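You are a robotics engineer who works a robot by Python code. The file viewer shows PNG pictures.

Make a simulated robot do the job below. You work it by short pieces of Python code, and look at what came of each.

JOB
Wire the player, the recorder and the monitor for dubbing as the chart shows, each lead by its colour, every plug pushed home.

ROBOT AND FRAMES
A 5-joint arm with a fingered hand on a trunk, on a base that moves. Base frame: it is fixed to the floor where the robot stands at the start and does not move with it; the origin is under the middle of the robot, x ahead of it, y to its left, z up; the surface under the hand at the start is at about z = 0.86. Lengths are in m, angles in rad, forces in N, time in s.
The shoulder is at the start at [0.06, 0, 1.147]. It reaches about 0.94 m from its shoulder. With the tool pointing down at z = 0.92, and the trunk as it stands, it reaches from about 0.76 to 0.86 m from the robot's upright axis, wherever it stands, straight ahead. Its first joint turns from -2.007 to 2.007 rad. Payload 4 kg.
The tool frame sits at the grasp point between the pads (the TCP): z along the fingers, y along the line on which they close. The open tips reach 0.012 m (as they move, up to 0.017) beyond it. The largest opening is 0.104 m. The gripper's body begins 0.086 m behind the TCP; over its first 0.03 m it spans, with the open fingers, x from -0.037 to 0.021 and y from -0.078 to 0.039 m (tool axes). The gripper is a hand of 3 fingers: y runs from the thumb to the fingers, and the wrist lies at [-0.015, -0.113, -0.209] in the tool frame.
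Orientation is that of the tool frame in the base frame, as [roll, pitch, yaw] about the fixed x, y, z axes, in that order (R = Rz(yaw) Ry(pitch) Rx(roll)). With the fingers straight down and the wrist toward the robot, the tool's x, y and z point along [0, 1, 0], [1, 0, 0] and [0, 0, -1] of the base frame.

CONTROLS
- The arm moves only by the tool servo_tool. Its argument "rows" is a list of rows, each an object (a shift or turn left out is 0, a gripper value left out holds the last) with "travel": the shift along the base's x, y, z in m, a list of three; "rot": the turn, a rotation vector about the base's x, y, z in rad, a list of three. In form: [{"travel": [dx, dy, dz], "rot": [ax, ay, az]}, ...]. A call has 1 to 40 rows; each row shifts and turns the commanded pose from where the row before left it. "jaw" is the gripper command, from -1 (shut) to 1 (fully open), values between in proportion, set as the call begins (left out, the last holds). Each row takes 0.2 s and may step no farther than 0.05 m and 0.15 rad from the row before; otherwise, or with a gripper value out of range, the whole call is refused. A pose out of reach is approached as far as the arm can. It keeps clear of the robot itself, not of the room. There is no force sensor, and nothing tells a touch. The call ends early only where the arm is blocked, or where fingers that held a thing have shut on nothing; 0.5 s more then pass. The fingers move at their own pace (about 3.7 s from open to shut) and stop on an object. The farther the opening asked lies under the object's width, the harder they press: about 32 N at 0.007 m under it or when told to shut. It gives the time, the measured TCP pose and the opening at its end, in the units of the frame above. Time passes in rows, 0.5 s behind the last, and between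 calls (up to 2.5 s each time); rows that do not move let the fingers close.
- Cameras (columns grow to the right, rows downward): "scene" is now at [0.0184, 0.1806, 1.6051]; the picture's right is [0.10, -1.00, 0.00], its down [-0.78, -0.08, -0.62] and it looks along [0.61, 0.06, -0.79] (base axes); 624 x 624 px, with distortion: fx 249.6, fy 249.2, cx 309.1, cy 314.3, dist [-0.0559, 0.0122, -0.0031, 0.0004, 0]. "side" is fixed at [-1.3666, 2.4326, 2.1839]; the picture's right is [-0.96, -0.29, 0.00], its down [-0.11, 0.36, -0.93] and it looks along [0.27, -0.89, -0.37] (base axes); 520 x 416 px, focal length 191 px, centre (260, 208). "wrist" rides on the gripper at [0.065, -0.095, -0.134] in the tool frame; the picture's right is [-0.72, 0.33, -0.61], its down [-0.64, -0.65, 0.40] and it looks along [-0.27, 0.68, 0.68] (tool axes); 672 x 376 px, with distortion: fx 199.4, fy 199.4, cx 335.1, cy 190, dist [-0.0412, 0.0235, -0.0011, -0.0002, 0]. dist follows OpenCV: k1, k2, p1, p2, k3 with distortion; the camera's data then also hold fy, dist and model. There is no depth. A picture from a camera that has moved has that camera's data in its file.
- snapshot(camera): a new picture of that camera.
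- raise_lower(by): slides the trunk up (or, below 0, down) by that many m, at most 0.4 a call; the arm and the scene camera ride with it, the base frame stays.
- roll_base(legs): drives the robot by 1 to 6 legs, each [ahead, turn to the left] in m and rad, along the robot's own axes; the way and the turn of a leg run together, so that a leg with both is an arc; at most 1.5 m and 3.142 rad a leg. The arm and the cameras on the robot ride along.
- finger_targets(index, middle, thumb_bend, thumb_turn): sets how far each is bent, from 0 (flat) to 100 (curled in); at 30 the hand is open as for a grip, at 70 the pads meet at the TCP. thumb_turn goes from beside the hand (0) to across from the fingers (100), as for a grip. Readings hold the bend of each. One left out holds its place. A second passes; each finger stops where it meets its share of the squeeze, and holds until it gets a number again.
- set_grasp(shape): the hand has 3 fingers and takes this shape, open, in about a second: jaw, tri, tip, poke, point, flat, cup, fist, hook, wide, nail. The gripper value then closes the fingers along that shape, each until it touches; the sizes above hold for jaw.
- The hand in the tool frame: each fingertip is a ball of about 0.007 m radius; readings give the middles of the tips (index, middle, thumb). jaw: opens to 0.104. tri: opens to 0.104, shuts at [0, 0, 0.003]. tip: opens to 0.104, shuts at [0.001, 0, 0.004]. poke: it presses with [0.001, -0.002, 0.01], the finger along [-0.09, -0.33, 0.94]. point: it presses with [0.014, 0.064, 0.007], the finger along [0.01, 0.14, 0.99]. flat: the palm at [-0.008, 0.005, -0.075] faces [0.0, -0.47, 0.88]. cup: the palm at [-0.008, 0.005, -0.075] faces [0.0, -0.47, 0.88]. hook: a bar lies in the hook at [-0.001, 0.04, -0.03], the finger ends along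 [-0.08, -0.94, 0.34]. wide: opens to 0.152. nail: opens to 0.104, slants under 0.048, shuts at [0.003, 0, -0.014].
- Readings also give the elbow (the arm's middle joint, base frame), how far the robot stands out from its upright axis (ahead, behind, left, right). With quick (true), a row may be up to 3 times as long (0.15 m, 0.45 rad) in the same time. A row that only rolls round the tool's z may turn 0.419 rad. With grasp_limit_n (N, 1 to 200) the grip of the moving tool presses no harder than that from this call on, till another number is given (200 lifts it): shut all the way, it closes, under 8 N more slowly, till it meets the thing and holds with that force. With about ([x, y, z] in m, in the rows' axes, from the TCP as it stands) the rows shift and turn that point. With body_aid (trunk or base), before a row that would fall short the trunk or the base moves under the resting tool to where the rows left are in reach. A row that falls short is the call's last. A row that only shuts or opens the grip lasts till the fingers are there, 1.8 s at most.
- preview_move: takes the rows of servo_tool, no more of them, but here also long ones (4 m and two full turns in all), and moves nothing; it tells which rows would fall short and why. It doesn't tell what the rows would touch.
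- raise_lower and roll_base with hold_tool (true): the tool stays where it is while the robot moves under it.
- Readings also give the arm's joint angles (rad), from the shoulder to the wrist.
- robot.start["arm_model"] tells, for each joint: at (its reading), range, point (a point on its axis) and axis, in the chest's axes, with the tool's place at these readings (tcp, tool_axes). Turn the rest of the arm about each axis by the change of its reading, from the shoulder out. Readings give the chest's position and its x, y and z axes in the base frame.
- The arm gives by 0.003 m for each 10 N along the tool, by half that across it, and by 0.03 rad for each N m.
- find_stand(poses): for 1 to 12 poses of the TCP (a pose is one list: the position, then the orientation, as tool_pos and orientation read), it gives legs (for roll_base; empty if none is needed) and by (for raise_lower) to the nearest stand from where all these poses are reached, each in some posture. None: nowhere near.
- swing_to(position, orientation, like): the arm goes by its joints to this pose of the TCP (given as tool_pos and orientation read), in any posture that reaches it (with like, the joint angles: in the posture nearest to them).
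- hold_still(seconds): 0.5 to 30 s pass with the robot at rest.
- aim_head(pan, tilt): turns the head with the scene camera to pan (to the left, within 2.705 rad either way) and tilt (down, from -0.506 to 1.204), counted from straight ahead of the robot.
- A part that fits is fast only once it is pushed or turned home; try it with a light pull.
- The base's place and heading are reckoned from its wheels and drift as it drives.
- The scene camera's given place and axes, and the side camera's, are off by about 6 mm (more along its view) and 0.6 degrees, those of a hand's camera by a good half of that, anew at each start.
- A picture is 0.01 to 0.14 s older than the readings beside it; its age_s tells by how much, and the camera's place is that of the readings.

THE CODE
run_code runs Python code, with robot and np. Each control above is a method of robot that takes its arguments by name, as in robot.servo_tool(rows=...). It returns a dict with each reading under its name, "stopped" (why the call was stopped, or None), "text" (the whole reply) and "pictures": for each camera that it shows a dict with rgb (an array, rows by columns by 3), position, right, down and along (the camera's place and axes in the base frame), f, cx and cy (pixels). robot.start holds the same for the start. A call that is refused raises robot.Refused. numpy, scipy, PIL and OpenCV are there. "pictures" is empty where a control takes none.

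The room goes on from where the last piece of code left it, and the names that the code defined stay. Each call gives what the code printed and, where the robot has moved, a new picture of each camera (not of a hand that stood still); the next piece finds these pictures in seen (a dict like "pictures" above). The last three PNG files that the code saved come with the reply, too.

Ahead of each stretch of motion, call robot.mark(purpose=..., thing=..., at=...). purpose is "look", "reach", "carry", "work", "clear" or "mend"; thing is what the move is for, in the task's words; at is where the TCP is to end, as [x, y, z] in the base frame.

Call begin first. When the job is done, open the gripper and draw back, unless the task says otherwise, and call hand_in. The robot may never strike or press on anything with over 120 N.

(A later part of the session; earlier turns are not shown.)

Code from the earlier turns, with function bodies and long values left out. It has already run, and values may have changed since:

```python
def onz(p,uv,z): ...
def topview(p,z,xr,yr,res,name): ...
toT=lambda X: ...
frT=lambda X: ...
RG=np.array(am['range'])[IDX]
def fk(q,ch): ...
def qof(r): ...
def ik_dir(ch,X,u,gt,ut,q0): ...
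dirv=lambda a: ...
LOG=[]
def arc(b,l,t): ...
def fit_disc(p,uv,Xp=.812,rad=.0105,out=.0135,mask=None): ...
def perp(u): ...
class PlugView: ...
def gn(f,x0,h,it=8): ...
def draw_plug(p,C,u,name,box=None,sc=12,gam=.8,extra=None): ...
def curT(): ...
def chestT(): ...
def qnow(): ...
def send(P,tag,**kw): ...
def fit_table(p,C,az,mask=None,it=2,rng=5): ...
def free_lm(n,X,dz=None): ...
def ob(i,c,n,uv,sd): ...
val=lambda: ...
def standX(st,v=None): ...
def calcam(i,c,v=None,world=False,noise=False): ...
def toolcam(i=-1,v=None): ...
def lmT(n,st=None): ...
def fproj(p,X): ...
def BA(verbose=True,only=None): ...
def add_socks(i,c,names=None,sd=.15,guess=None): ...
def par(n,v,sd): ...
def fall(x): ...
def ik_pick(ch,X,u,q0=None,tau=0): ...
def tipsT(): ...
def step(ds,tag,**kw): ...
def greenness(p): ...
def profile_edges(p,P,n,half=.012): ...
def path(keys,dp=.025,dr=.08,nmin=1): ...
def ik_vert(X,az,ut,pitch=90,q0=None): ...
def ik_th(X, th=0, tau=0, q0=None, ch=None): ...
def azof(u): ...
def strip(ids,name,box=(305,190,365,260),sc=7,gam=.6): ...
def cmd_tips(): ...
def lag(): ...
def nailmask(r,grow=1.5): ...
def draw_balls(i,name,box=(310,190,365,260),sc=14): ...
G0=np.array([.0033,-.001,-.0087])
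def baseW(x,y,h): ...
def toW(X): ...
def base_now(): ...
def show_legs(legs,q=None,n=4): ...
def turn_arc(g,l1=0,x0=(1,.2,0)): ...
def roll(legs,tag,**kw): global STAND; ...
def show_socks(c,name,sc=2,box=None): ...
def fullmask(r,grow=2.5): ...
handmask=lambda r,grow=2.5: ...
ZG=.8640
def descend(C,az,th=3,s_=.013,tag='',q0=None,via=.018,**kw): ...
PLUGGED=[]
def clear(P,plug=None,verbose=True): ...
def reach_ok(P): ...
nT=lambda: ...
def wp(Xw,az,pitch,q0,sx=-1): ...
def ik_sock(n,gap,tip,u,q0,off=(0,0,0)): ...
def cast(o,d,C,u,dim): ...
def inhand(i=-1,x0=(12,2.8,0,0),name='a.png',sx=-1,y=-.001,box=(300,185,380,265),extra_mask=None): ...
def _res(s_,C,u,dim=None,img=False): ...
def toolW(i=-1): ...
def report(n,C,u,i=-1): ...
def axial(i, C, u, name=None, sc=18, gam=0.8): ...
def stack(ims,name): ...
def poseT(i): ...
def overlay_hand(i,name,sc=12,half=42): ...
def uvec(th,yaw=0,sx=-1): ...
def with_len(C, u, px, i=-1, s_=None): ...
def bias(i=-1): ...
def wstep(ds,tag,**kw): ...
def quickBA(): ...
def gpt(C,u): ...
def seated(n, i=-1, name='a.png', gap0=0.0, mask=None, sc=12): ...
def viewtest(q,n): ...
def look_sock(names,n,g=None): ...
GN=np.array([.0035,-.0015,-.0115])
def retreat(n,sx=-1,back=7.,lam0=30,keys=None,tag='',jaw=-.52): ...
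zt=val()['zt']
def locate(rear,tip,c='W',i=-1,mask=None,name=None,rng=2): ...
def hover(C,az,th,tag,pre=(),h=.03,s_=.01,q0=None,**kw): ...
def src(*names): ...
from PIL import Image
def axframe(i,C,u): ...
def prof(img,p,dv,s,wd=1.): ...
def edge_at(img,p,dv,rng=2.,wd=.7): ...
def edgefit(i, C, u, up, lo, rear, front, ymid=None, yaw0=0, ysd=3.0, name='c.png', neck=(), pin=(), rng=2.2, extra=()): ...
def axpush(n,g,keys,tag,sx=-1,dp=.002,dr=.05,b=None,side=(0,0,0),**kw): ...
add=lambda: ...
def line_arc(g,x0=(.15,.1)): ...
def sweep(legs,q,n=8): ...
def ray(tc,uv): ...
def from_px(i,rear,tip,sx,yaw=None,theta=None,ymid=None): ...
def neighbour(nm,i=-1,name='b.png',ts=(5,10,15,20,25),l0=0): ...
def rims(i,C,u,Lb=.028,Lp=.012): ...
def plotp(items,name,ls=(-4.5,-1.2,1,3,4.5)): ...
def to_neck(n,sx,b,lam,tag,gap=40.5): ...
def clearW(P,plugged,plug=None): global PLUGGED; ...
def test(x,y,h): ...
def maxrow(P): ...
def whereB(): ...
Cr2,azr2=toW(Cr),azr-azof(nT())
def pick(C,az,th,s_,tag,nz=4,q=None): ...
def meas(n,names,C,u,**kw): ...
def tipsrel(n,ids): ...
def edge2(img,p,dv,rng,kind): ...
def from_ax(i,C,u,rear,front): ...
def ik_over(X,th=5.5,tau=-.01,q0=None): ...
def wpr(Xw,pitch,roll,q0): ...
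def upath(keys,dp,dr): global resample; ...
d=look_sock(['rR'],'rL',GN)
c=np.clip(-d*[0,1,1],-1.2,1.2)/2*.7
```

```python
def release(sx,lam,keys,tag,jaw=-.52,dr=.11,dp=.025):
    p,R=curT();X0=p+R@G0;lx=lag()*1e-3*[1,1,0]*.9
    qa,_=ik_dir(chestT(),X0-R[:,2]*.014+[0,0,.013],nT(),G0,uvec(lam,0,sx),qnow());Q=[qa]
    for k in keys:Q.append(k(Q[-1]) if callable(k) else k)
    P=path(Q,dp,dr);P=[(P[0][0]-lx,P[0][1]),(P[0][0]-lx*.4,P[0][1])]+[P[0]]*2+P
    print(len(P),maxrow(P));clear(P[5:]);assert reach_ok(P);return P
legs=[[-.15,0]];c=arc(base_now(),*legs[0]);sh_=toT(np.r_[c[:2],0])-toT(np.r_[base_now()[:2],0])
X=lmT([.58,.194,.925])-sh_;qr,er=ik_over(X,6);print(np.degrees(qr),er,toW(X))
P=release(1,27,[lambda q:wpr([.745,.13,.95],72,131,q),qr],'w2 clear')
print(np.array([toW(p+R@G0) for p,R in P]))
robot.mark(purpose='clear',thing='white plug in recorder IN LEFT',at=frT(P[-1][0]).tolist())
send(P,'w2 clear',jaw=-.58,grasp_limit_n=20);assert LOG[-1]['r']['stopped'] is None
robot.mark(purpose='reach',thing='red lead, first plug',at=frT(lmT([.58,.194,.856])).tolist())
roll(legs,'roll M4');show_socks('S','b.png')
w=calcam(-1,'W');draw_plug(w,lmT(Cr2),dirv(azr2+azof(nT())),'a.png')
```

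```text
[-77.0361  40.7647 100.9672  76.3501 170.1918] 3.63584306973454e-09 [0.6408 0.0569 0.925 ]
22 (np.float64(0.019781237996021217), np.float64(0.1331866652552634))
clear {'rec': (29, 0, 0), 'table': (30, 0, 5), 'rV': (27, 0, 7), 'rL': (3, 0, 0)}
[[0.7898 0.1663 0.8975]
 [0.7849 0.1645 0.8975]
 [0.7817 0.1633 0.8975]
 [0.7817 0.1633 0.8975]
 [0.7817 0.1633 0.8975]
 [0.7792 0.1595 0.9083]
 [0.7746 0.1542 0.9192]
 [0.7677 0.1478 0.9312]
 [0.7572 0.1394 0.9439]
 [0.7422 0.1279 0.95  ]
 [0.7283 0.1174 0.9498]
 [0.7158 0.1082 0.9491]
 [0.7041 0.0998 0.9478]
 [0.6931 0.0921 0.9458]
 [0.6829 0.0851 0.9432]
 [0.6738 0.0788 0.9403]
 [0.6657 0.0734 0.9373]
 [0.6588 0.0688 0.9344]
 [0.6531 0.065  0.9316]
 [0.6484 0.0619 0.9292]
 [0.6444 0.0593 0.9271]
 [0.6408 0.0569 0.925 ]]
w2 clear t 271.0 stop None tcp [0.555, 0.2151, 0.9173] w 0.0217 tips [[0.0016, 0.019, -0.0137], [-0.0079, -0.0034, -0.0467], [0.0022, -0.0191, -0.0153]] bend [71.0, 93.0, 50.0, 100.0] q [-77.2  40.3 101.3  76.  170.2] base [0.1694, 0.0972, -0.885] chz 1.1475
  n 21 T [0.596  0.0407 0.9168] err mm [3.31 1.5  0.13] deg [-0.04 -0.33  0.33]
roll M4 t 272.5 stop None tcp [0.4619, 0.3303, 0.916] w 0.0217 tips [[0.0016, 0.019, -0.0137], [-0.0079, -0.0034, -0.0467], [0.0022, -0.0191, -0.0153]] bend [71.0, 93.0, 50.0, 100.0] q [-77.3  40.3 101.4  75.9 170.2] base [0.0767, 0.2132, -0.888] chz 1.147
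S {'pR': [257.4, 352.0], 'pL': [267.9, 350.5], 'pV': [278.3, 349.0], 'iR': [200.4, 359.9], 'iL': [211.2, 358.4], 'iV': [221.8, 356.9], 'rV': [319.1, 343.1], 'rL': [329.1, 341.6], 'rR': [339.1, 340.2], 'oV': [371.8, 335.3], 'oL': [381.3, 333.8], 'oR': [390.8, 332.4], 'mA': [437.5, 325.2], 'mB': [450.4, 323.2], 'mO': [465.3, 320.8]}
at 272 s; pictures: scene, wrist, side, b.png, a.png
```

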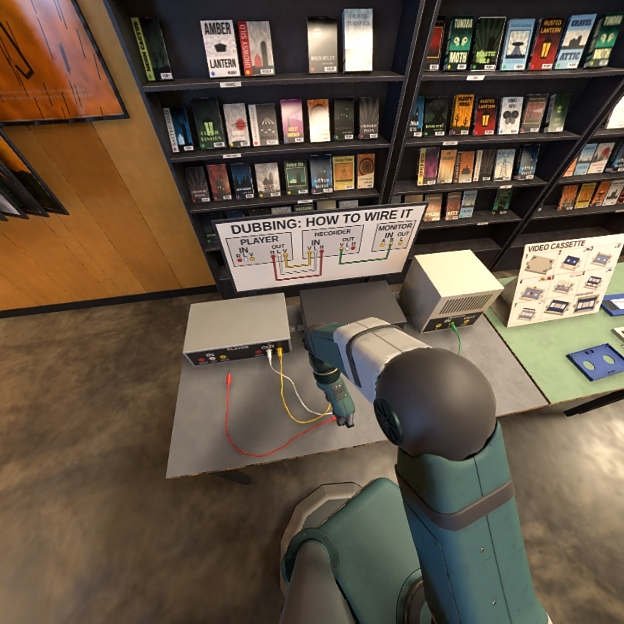

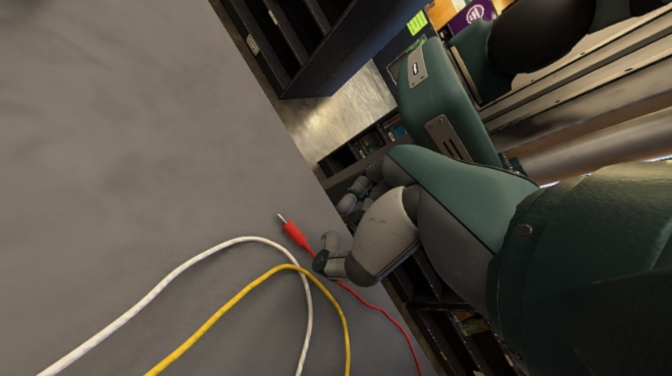

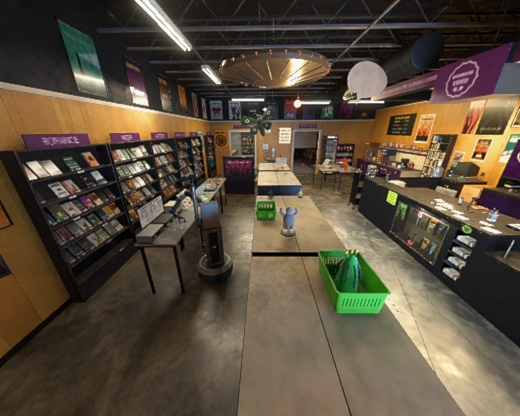

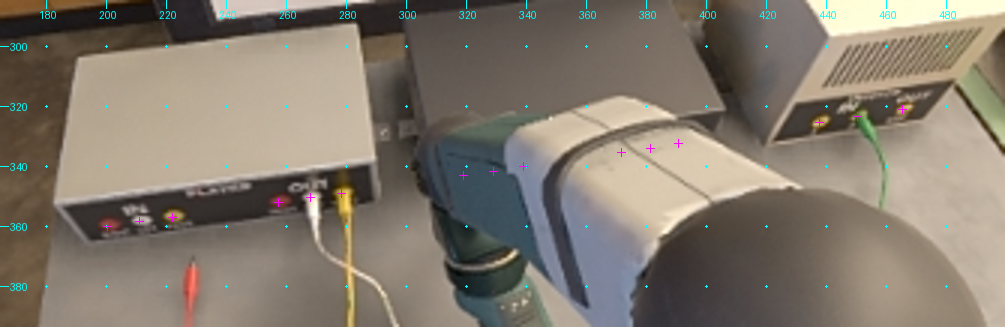

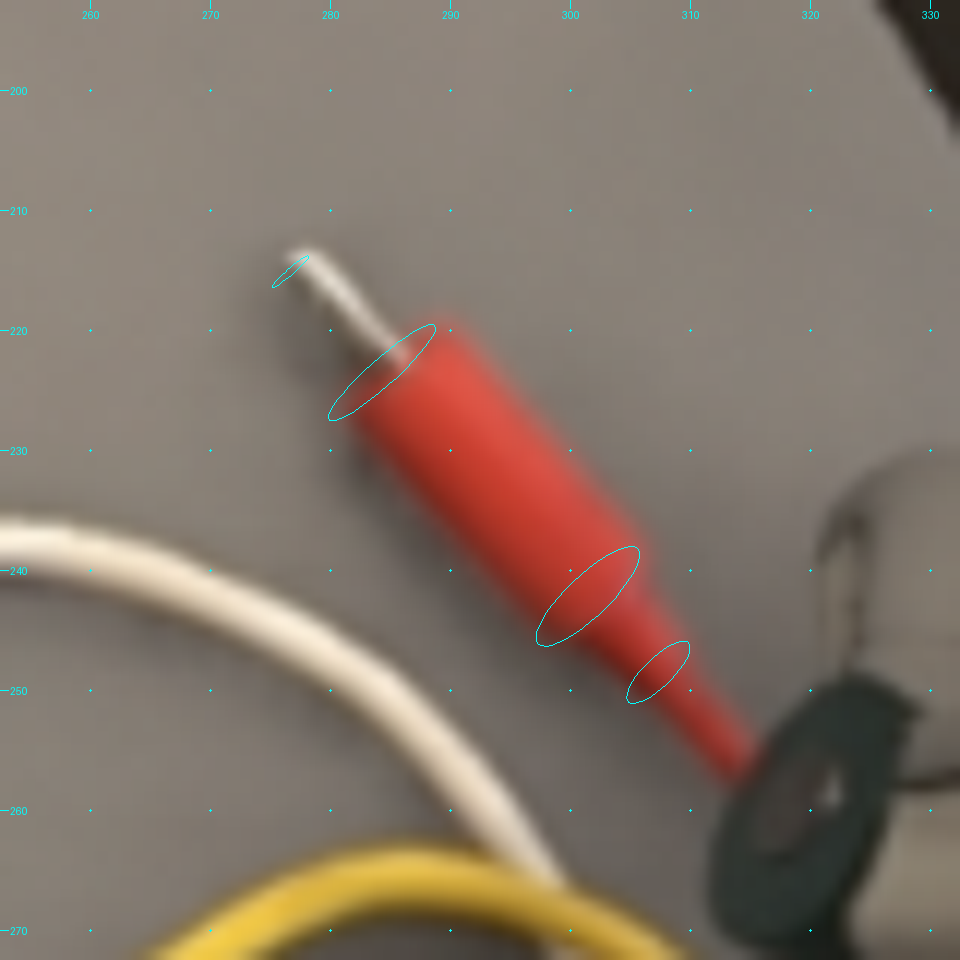

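```python
add_socks(-1,'S',['iR','iL','iV','pR','mA','mO'],.3);BA(1);whereB()
C,az=locate([302,241.5],[276.5,213.2],name='a.png');print(toW(C),Cr2)
w=calcam(-1,'W');u=dirv(az);nrm=np.cross([0,0,1],u)
for uv in([270,241.3],[280,246.5],[290,255.5],[295,262]):X=onz(w,uv,zt+.002)-C;print('white: along',round(X@u*1e3,1),'across',round(X@nrm*1e3,1))
for uv in([275,268],[287,265.5],[300,269]):X=onz(w,uv,zt+.005)-C;print('yellow: along',round(X@u*1e3,1),'across',round(X@nrm*1e3,1))
X=C+u*.011;X[2]=ZG;q,er=ik_over(X,5.5,q0=qnow());print(np.degrees(q),azof(fk(q,chestT())[1][:,0]),az)
```

```text
note 117 S mO [465.3 320.8] [466.1 320.8] [8.98 0.35 8.32]
117 S {'iR': [0.1, -0.0], 'iL': [-0.0, 0.0], 'iV': [-0.0, -0.0], 'pR': [0.1, 0.0], 'mA': [0.0, 0.0], 'mO': [-0.1, 0.1]}
tips [[1.2, 0.7], [-0.4, 0.5], [1.1, -0.9], [0.3, 0.5], [1.4, 0.4], [0.9, 1.4], [0.2, 1.7], [1.0, 1.6], [1.6, 1.7]]
cost 709.4 744 | dW0 0.6±0.1, wW0 5.7±0.5, dW1 0.5±0.1, wW1 -3.3±0.4, dW2 -6.4±0.2, wW2 9.2±0.3, zt 859.3±0.8, zs 899.8±0.2, dXr 0.0±0.1, dXm 0.2±0.3, sp 34.0±0.0, YrL 162.8±0.1, YoL -19.0±0.1, dXf 1.1±0.7, st7x 38.7±0.9, st7y 29.5±0.9, st7a 41.5±1.6
base W [  0.176   0.187 -65.935]
hand-picked [0.5367 0.1843 0.8653] 0.0416 -82.0
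plug [0.5364 0.1836 0.8653] -83.7 [0.0584 0.0556 0.1052] 5.16
[0.576  0.2042 0.8653] [0.5779 0.2034 0.8653]
white: along 24.4 across 25.2
white: along 13.2 across 21.0
white: along -1.3 across 19.4
white: along -10.1 across 20.1
yellow: along 3.8 across 40.5
yellow: along -4.3 across 30.3
yellow: along -18.0 across 22.6
[-77.1667  47.9682 100.3431  69.5918 171.077 ] -74.08662154992246 -83.72064578879422
at 272 s; pictures: a.png
```

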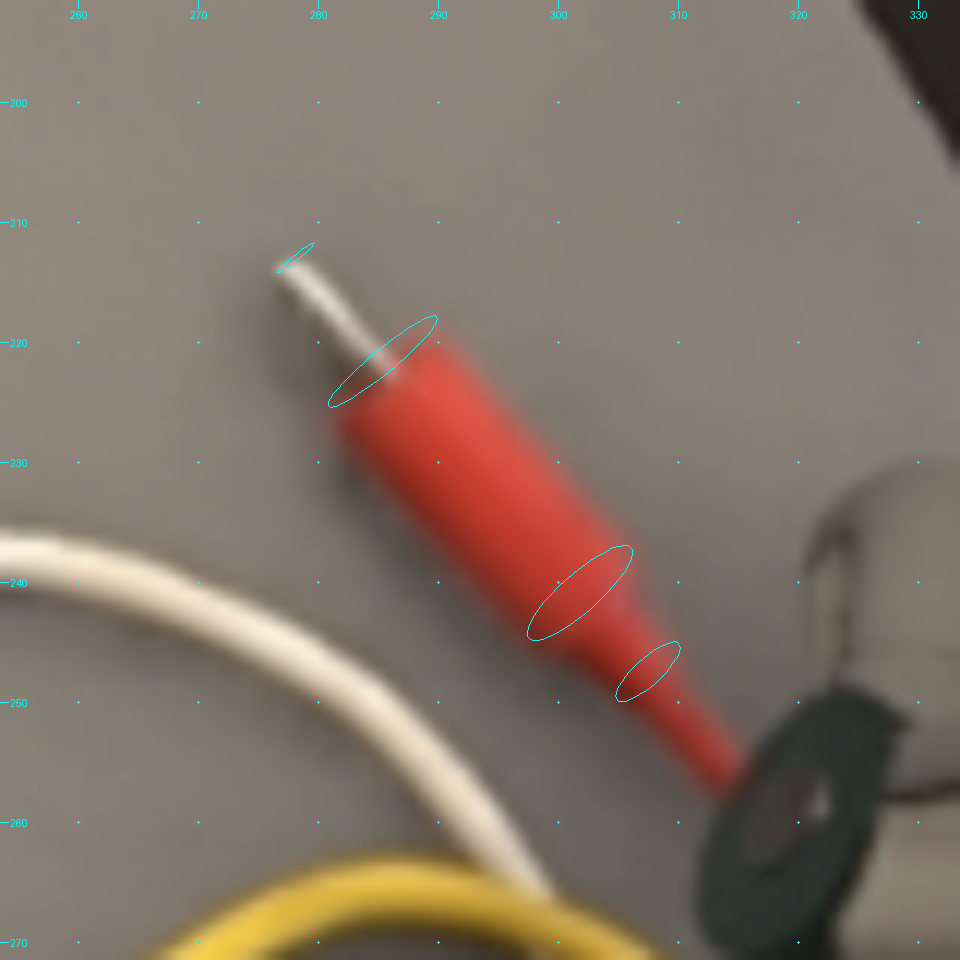

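```python
az=-82.5;u=dirv(az);C=C-u*.0012;nrm=np.cross([0,0,1],u);Xg=C+u*.011-nrm*.0025;Xg[2]=ZG
q,er=ik_over(Xg+[0,0,.016],5.5,q0=qnow());P=path([q],dp=.016);assert reach_ok(P);send(P,'r2 hover');print(lag())
print(((tipsT()[[0,2]]-C)@np.array([u,nrm]).T*1e3).round(1));w=calcam(-1,'W');draw_plug(w,C,u,'a.png')
```

```text
r2 hover t 273.8 stop None tcp [0.4555, 0.3262, 0.8697] w 0.0217 tips [[0.0016, 0.019, -0.0137], [-0.0079, -0.0034, -0.0467], [0.0022, -0.0191, -0.0153]] bend [71.0, 93.0, 50.0, 100.0] q [-77.1  45.6 101.7  70.4 170.7] base [0.0768, 0.2131, -0.888] chz 1.147
  n 4 T [0.5336 0.1761 0.87  ] err mm [ 0.59 -1.1  -1.63] deg [0.1  0.11 0.05]
[ 1.62 -0.31  0.68]
[[ 14.  -21.9]
 [  9.   15.9]]
at 274 s; pictures: scene, wrist, side, a.png
```

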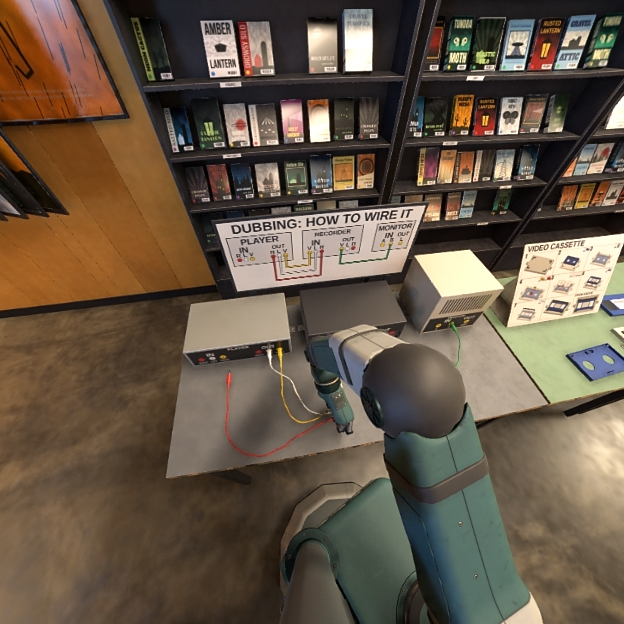

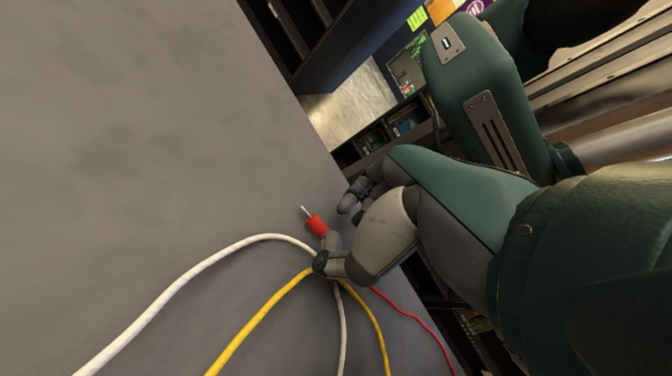

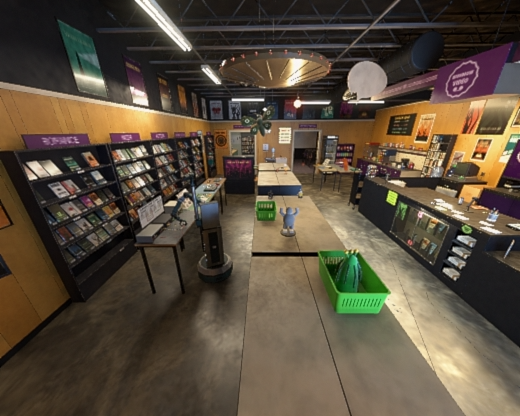

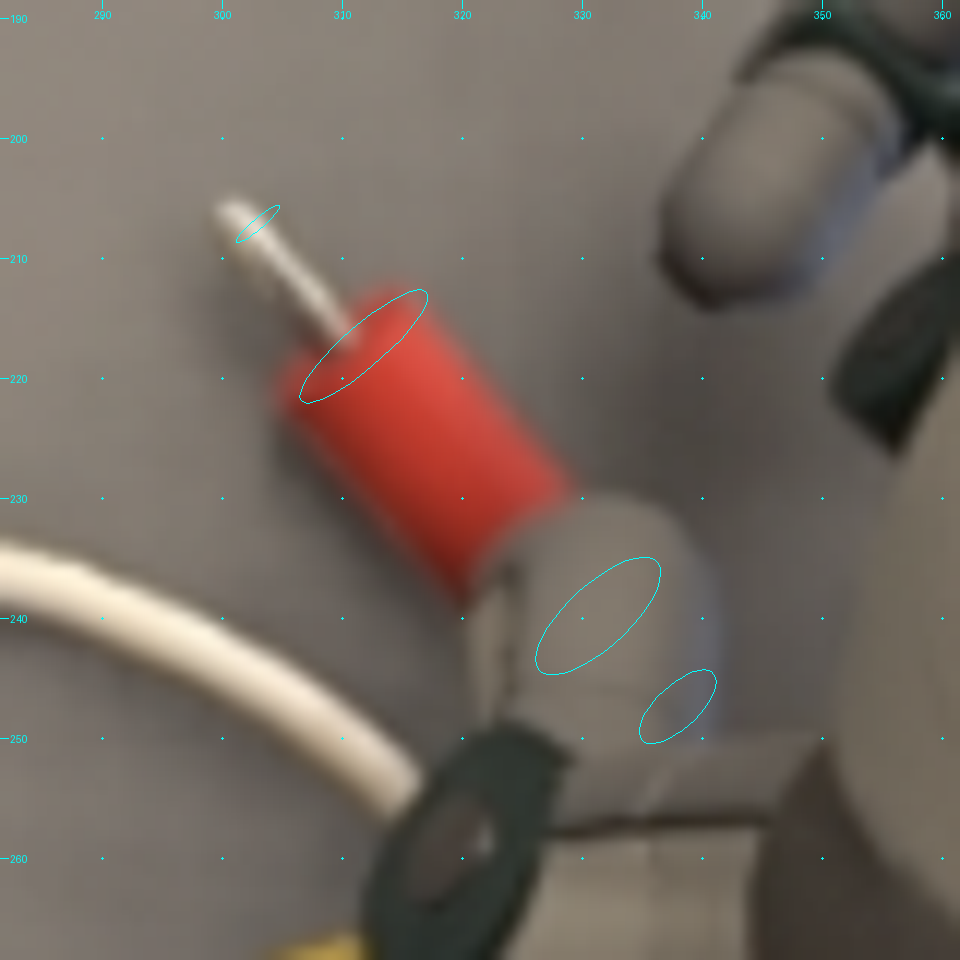

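```python
p,R=curT();X=p+R@G0;X[2]=ZG;q,er=ik_over(X,5.6,q0=qnow());P=path([q],dp=.007);send(P,'r2 down');print(((tipsT()[[0,2]]-C)@np.array([u,nrm]).T*1e3).round(1),tipsT()[[0,2],2],lag())
step([[0,0,-.8],list(nrm*1.0+[0,0,-.5]),list(nrm*.8),[0,0,0],[0,0,0]],'r2 shut',jaw=-1,grasp_limit_n=5);print(lag());strip([-2,-1],'a.png',box=(295,185,365,265),sc=9)
```

```text
r2 down t 275.0 stop None tcp [0.4553, 0.327, 0.8557] w 0.0217 tips [[0.0016, 0.019, -0.0137], [-0.0079, -0.0034, -0.0467], [0.0022, -0.0191, -0.0153]] bend [71.0, 93.0, 50.0, 100.0] q [-77.2  47.5 101.3  69.1 171.2] base [0.0768, 0.2131, -0.888] chz 1.147
  n 3 T [0.5329 0.1766 0.8572] err mm [-0.74  0.51  1.49] deg [-0.4  -0.08 -0.05]
[[ 13.3 -22.6]
 [  8.3  15.2]] [0.8709 0.872 ] [0.97 0.37 2.33]
r2 shut t 277.8 stop None tcp [0.4567, 0.3284, 0.855] w 0.0059 tips [[0.0042, 0.0096, -0.0145], [-0.0084, -0.0041, -0.0565], [0.0034, -0.0134, -0.0149]] bend [75.0, 99.0, 50.0, 100.0] q [-77.3  47.8 100.7  69.3 171.3] base [0.0768, 0.2131, -0.888] chz 1.147
  T [0.5346 0.178  0.8545] moved mm [ 1.72  1.33 -2.64] deg [ 0.04 -0.03  0.  ]
[0.93 1.12 0.6 ]
at 278 s; pictures: scene, wrist, side, a.png
```

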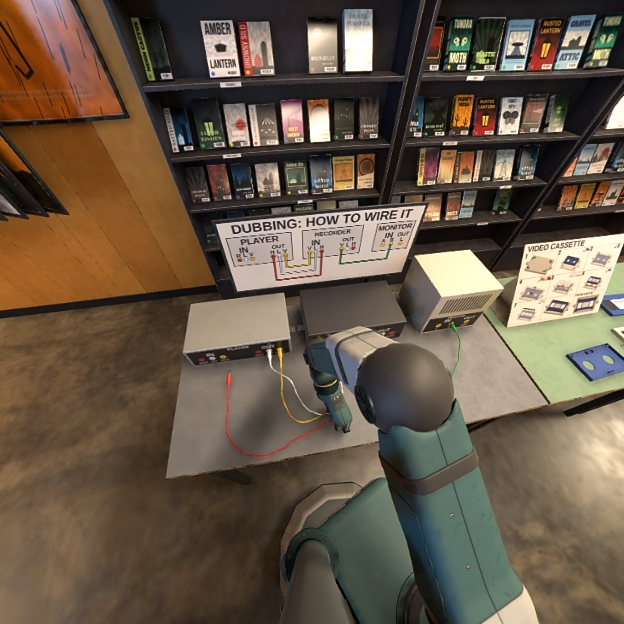

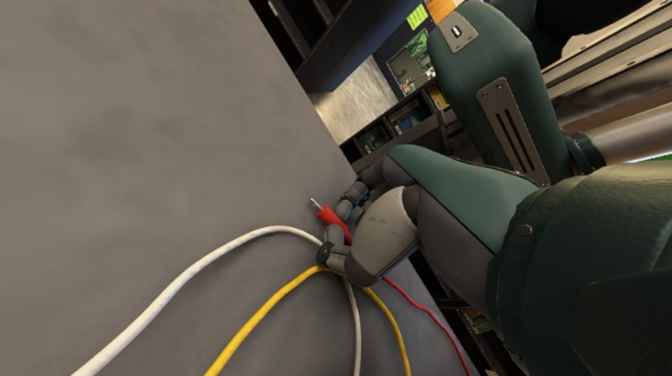

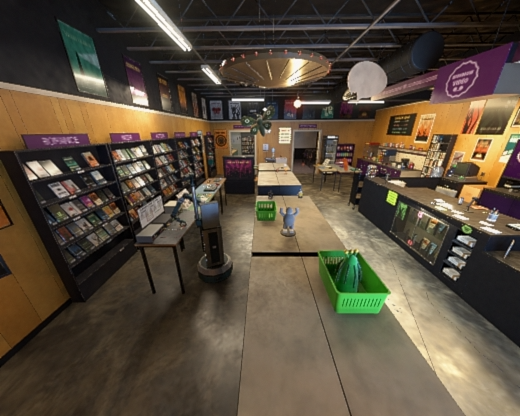

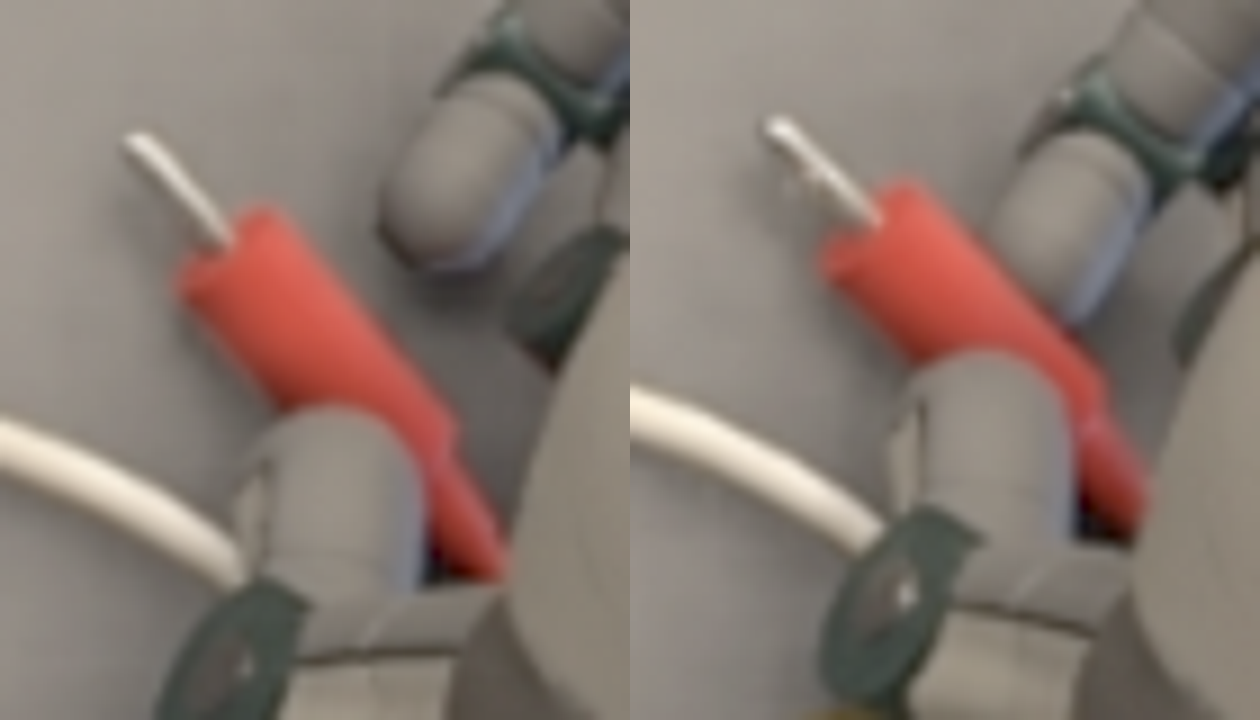

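```python
for k in range(len(LOG)-26,len(LOG)):
    e=LOG[k];print(k,e.get('tag'),np.degrees(e['r']['joints']).round(1) if 'joints' in e['r'] else list(e['r'].keys()))
print(LOG[-1].keys());print(LOG[-1]['r'].keys())
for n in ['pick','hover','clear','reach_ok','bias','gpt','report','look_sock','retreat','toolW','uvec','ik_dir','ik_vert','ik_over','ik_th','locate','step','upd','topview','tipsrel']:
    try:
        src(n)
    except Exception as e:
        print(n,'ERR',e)
print(G0,GN)
Image.fromarray(seen['wrist']['rgb']).resize((1344,752),Image.LANCZOS).save('a.png')
Image.fromarray(seen['scene']['rgb']).resize((1248,1248),Image.LANCZOS).save('b.png')
```

```text
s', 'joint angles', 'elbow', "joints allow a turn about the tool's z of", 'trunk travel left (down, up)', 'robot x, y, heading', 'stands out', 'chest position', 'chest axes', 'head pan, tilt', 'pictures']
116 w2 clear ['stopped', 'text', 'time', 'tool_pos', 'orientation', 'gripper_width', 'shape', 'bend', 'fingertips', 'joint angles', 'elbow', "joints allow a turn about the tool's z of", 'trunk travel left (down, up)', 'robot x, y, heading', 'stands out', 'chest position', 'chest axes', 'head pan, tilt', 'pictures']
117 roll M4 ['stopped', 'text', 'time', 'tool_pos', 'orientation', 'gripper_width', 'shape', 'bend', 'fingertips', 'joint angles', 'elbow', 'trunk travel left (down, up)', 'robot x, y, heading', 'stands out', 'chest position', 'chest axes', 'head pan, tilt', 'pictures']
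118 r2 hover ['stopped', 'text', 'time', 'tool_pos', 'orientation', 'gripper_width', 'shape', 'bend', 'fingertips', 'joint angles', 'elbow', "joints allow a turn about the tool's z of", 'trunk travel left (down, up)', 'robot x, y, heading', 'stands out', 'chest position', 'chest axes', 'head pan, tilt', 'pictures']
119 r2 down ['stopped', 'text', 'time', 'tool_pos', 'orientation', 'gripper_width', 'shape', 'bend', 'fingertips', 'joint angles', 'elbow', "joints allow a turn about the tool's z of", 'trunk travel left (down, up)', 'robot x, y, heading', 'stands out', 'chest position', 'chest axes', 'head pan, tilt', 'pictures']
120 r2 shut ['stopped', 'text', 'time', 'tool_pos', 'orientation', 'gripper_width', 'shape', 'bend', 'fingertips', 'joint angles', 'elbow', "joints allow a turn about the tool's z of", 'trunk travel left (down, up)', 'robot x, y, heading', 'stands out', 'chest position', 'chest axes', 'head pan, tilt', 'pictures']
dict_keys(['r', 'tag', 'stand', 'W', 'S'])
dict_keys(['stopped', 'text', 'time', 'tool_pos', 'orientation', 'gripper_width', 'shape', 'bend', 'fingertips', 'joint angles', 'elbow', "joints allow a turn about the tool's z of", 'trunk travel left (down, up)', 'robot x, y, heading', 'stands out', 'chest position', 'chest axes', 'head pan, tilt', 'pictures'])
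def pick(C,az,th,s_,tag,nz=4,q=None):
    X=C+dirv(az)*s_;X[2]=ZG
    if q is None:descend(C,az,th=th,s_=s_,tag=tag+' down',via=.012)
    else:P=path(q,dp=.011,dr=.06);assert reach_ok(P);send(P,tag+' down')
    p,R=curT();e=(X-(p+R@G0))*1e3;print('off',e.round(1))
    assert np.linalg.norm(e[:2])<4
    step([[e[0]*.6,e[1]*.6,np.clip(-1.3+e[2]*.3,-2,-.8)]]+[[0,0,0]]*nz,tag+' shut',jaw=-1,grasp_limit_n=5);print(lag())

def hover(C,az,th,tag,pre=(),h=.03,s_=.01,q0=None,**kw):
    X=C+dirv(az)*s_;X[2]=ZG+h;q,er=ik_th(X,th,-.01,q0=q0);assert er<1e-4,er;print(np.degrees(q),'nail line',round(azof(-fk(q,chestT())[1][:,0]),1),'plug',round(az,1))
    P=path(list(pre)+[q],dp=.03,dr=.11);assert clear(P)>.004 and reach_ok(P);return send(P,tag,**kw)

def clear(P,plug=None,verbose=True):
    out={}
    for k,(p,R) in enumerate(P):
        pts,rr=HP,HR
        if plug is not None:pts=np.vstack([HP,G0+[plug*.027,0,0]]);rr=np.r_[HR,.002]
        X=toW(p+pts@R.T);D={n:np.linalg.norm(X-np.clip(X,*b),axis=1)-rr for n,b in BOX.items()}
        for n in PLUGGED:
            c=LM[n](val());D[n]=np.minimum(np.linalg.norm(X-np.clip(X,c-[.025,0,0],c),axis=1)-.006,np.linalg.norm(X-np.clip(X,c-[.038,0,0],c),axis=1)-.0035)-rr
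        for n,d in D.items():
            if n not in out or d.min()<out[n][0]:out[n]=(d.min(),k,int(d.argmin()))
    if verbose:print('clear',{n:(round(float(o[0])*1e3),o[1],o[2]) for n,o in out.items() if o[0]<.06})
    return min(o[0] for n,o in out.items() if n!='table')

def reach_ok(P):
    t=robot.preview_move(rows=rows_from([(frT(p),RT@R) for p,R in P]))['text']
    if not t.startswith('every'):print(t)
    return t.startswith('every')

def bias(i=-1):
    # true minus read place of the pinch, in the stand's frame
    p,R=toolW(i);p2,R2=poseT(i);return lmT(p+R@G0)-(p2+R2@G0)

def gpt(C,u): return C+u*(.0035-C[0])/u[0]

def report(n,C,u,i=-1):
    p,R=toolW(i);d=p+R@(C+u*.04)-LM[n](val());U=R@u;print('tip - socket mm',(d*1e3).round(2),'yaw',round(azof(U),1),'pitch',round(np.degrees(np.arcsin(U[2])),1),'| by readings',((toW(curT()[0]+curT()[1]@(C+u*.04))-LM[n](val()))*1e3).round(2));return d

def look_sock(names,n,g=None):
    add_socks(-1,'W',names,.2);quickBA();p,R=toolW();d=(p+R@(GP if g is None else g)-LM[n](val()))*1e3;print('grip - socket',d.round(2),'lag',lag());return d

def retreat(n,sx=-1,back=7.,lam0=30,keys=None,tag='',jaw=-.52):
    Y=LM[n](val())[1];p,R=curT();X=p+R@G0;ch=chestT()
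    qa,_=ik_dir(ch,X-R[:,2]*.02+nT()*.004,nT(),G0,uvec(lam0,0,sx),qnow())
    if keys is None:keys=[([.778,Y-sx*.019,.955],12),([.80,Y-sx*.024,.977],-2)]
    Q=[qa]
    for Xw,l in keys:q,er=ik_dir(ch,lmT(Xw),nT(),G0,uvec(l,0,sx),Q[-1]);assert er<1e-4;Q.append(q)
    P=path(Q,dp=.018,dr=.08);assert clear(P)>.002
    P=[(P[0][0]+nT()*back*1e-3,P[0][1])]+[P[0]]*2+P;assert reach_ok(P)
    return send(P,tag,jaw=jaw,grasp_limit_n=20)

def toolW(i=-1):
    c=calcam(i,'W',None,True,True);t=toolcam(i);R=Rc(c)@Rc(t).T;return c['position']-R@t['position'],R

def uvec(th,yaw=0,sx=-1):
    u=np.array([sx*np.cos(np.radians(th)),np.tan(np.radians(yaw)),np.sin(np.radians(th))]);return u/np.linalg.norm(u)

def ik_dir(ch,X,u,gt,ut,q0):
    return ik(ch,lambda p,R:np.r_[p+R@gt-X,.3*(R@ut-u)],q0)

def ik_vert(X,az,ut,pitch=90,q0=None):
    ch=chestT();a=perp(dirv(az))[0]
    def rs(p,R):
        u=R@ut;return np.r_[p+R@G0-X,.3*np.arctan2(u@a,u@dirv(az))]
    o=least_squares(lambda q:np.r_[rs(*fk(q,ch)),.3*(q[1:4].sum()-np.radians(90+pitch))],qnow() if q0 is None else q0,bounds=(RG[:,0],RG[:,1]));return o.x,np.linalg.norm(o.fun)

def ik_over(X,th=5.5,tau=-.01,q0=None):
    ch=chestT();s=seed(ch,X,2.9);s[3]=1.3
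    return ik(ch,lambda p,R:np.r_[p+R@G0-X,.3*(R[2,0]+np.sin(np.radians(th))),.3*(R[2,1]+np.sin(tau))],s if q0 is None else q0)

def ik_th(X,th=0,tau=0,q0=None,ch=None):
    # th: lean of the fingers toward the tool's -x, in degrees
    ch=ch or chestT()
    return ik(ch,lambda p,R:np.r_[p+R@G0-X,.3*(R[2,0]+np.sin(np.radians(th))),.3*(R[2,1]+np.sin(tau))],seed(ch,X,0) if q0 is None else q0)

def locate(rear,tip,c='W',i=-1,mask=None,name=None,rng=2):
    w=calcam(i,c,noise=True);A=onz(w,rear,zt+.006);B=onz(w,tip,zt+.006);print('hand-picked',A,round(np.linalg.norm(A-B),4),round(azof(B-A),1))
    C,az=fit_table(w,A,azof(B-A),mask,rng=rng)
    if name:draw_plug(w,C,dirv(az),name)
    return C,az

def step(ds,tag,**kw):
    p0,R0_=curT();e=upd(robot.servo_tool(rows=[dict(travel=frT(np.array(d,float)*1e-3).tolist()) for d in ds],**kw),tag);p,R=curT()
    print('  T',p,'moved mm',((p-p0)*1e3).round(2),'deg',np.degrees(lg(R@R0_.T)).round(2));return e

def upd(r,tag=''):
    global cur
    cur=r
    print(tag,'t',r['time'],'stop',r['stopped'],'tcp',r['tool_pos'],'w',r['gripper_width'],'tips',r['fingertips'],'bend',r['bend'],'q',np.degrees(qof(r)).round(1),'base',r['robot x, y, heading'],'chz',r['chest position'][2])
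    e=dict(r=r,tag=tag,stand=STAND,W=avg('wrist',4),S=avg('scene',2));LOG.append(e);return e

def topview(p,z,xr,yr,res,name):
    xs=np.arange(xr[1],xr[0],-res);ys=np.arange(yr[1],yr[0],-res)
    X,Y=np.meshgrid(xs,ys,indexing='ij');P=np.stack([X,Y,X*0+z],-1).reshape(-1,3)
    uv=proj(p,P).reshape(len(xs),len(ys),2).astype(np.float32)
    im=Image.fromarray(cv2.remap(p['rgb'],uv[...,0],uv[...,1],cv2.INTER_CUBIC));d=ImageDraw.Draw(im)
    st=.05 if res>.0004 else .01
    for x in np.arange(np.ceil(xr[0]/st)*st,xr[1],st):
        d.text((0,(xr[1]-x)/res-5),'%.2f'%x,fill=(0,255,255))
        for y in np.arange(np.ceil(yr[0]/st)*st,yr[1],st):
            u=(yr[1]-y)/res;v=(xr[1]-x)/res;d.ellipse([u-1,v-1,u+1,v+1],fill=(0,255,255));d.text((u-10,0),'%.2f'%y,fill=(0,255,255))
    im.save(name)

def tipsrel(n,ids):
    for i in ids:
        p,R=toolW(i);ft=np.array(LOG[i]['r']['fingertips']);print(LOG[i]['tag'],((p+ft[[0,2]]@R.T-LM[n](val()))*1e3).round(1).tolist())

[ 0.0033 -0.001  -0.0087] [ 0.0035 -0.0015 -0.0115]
at 278 s; pictures: a.png, b.png
```

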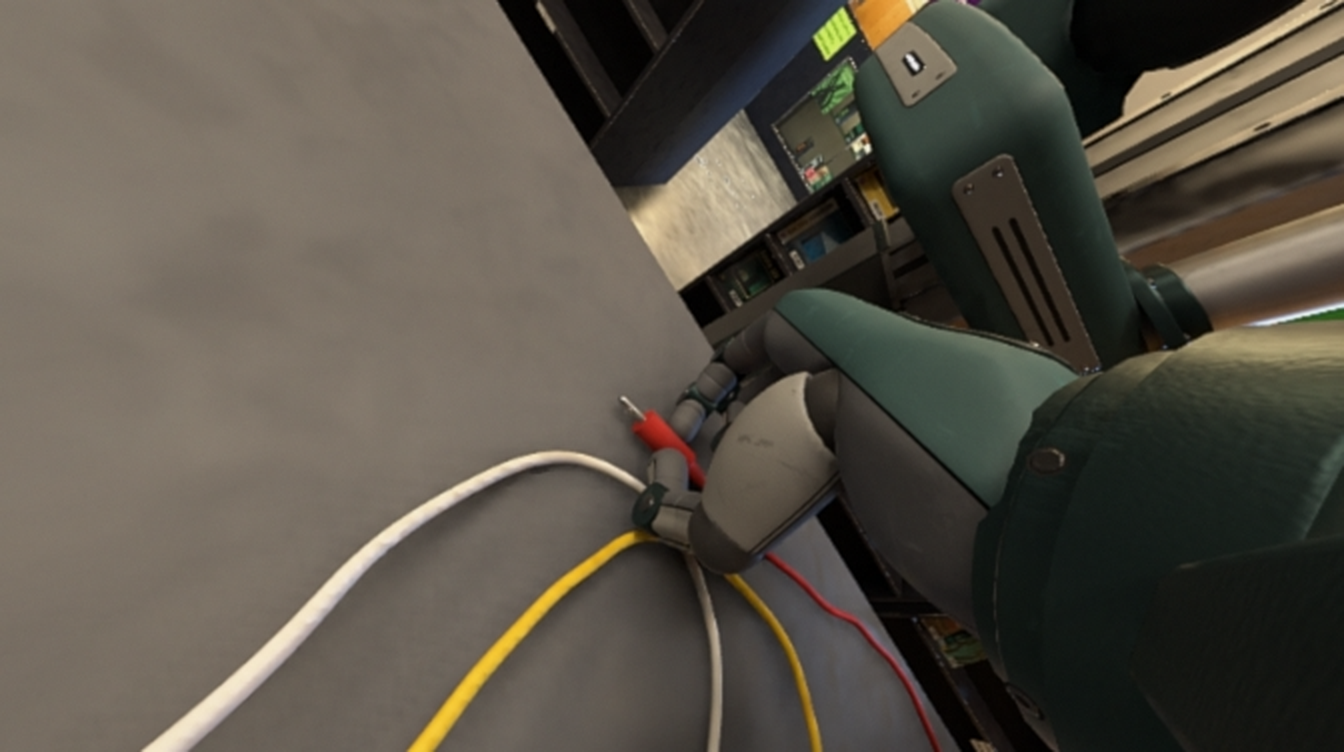

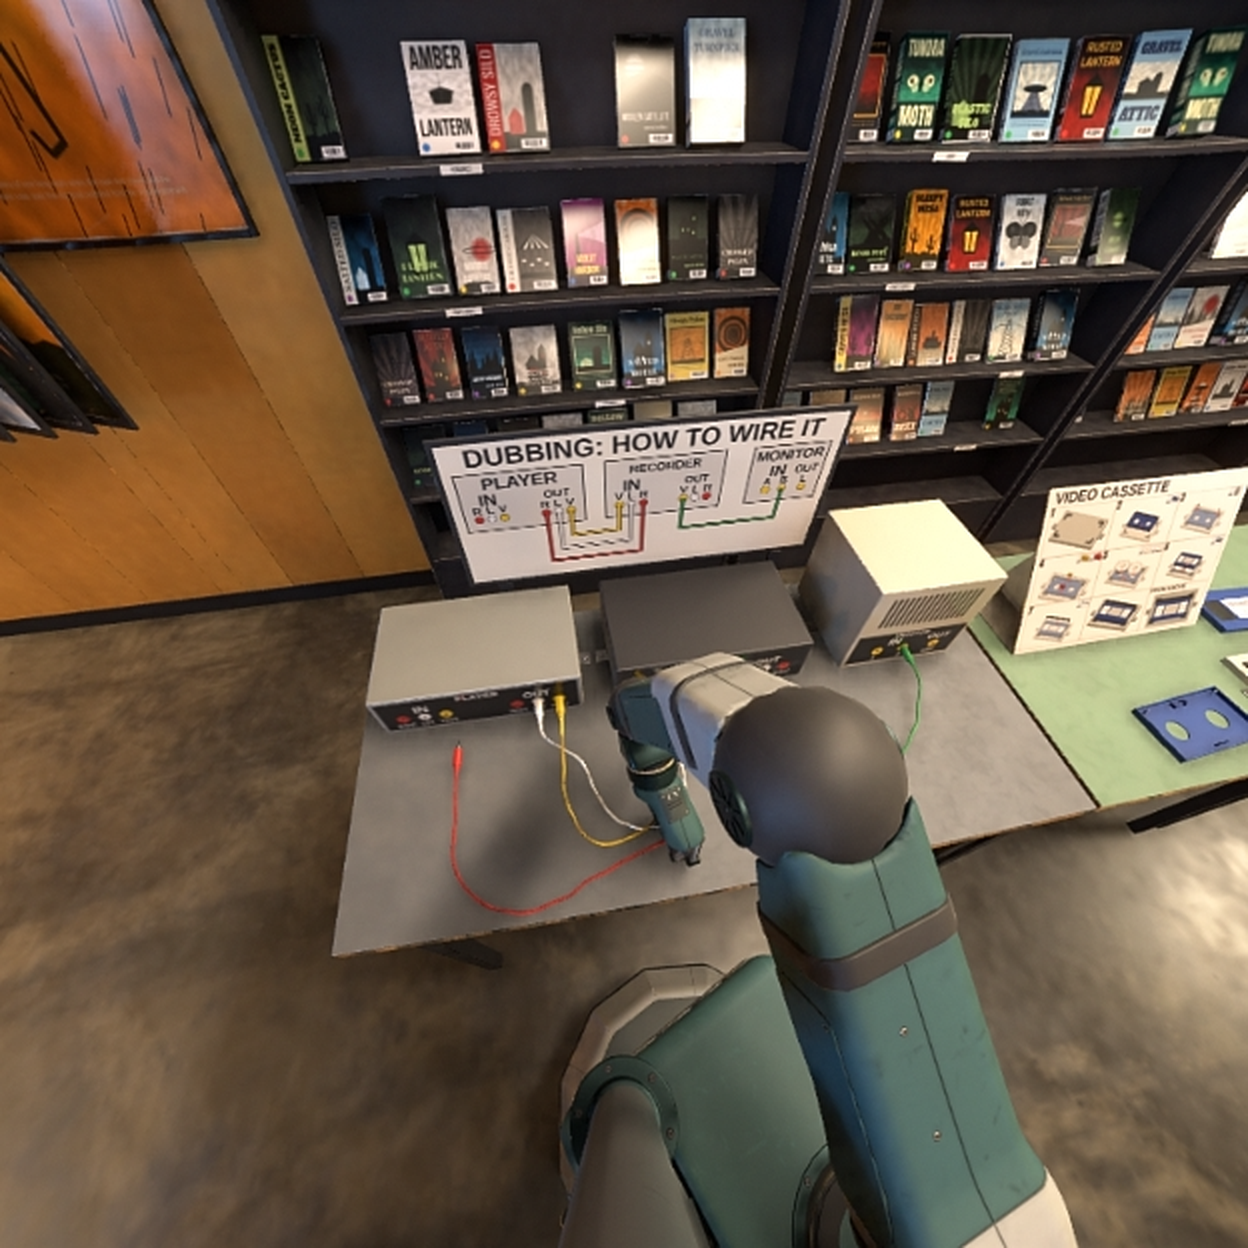

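```python
for k in range(len(LOG)-26,len(LOG)):
    e=LOG[k];p,R=poseT(k);print(k,e.get('tag'),e['stand'],np.degrees(qof(e['r'])).round(1),e['r']['gripper_width'],e['r']['time'])
p,R=curT();print(toW(p+R@G0),azof(R[:,0])-azof(nT()),np.degrees(qnow()[1:4].sum())-90,np.degrees(RG))
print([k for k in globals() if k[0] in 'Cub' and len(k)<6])
topview(calcam(-1,'S',None,True,True),zt+.002,(.47,.84),(-.05,.62),.0006,'a.png')
```

```text
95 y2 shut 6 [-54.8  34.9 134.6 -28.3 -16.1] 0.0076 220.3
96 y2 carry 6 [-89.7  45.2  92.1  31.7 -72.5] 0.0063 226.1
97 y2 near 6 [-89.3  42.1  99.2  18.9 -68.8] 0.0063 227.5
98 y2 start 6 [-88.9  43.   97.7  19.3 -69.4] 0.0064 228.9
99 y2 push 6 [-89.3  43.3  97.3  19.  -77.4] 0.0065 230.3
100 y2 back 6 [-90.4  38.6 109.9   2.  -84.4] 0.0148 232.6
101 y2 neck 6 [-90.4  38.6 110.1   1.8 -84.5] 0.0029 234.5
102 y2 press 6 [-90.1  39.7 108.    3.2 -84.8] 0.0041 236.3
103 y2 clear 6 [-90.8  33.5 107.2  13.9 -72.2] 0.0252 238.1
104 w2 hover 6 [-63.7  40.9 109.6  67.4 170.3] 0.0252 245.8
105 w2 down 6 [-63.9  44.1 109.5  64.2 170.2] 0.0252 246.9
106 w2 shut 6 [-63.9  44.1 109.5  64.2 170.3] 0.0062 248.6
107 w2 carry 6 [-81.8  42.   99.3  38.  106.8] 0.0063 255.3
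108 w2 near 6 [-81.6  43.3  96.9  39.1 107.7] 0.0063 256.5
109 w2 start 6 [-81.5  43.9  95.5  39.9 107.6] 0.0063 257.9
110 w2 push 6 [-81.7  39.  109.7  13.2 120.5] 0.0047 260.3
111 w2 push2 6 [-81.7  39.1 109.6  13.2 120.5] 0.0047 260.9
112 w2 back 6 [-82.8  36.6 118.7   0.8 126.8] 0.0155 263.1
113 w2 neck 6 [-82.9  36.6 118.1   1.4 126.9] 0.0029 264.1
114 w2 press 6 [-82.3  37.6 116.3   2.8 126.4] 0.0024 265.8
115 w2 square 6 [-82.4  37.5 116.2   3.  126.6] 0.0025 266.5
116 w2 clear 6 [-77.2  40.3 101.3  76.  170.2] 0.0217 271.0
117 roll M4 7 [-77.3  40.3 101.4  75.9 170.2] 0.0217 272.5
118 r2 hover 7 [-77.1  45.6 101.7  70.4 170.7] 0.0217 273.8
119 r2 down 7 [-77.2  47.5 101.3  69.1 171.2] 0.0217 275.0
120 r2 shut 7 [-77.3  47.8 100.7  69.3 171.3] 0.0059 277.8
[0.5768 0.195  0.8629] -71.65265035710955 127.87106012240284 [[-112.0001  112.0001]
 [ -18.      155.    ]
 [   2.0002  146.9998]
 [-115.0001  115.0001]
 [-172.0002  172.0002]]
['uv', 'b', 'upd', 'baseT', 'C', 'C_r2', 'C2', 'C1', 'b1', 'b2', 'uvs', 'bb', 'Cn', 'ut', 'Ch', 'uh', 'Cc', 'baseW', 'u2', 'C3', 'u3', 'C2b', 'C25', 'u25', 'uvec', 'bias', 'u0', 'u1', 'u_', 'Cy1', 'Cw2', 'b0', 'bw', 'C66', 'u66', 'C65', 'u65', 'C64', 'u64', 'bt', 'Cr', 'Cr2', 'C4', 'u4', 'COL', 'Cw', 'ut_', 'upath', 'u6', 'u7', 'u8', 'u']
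at 278 s; pictures: a.png
```

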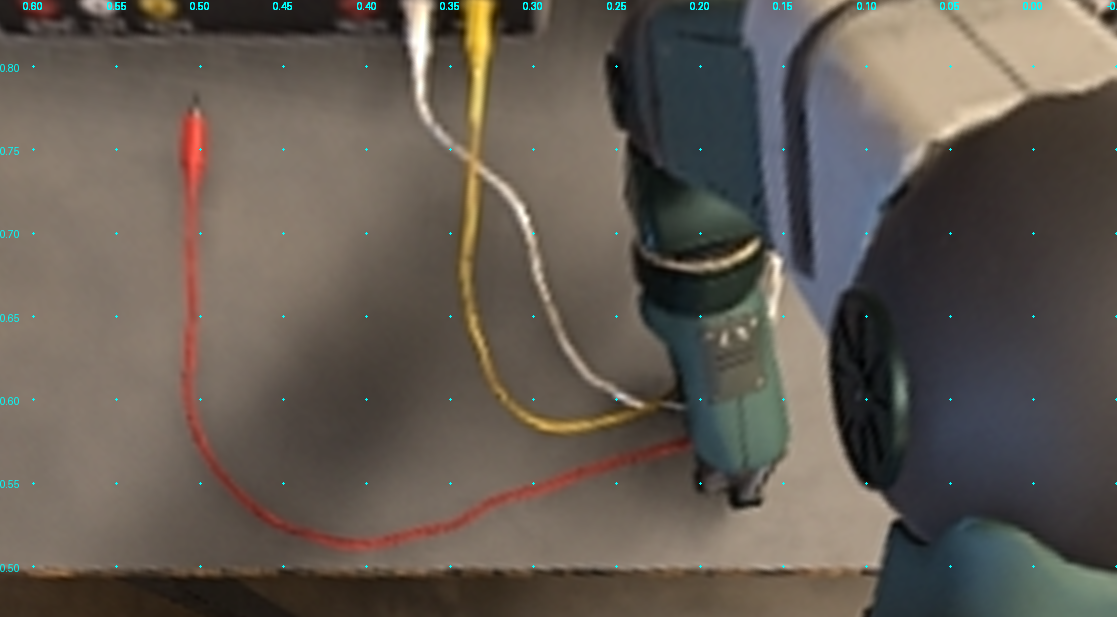

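```python
p,R=curT();X=p+R@G0;q0=qnow()
ur=uvec(-3,4,1);tipr=np.array([.0035,-.001,-.0115])+uvec(0,2,1)*.031
q1=wpr(toW(X)+[0,0,.018],127.5,171,q0)
q2=wp([.597,.172,.906],-62,124,q1,1)
q3=wp([.665,.137,.918],-32,108,q2,1)
q4=wp([.735,.129,.907],-7,93,q3,1)
q5=ik_sock('rR',.012,tipr,uvec(1,0,1),q4)
for q in(q0,q1,q2,q3,q4,q5):print(np.degrees(q).round(1))
P=path([q1,q2,q3,q4,q5],dp=.019,dr=.10);print(len(P),maxrow(P));clear(P,plug=1);print(reach_ok(P))
for p_,R_ in P:print(toW(p_+R_@G0).round(3),round(azof(R_[:,0])-azof(nT()),1),round(np.degrees(np.arcsin(R_[2,0])),1))
```

```text
[-77.5  48.1 100.4  69.4 171.4]
[-77.4  45.5 101.4  70.6 171. ]
[-72.1  41.6 101.5  70.9 154.2]
[-64.3  39.2  99.7  59.2 119.1]
[-62.4  42.7  94.7  45.6  93.4]
[-62.7  46.9  88.4  43.8  87.3]
20 (np.float64(0.016473902465905355), np.float64(0.12237452216531658))
clear {'rec': (14, 19, 23), 'table': (-1, 0, 23), 'oV': (48, 19, 3), 'rV': (43, 19, 8), 'rL': (16, 19, 7)}
True
[0.577 0.195 0.863] -71.7 -5.3
[0.577 0.195 0.872] -71.6 -5.3
[0.577 0.195 0.882] -71.4 -5.5
[0.58  0.191 0.891] -69.8 -7.3
[0.586 0.183 0.898] -67.1 -10.0
[0.593 0.175 0.904] -63.7 -12.9
[0.603 0.167 0.908] -59.4 -15.5
[0.615 0.159 0.912] -54.1 -17.4
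[0.628 0.151 0.915] -48.1 -18.2
[0.643 0.144 0.917] -41.6 -17.8
[0.658 0.139 0.918] -34.9 -16.5
[0.674 0.135 0.918] -28.3 -14.4
[0.688 0.133 0.916] -22.3 -11.8
[0.702 0.131 0.914] -17.0 -9.0
[0.716 0.129 0.911] -12.4 -6.3
[0.729 0.129 0.908] -8.4 -3.8
[0.742 0.129 0.905] -5.4 -2.1
[0.753 0.13  0.903] -3.3 -0.8
[0.762 0.131 0.9  ] -1.7 0.2
[0.771 0.132 0.898] -0.6 0.8
at 278 s; pictures: scene, wrist, side
```

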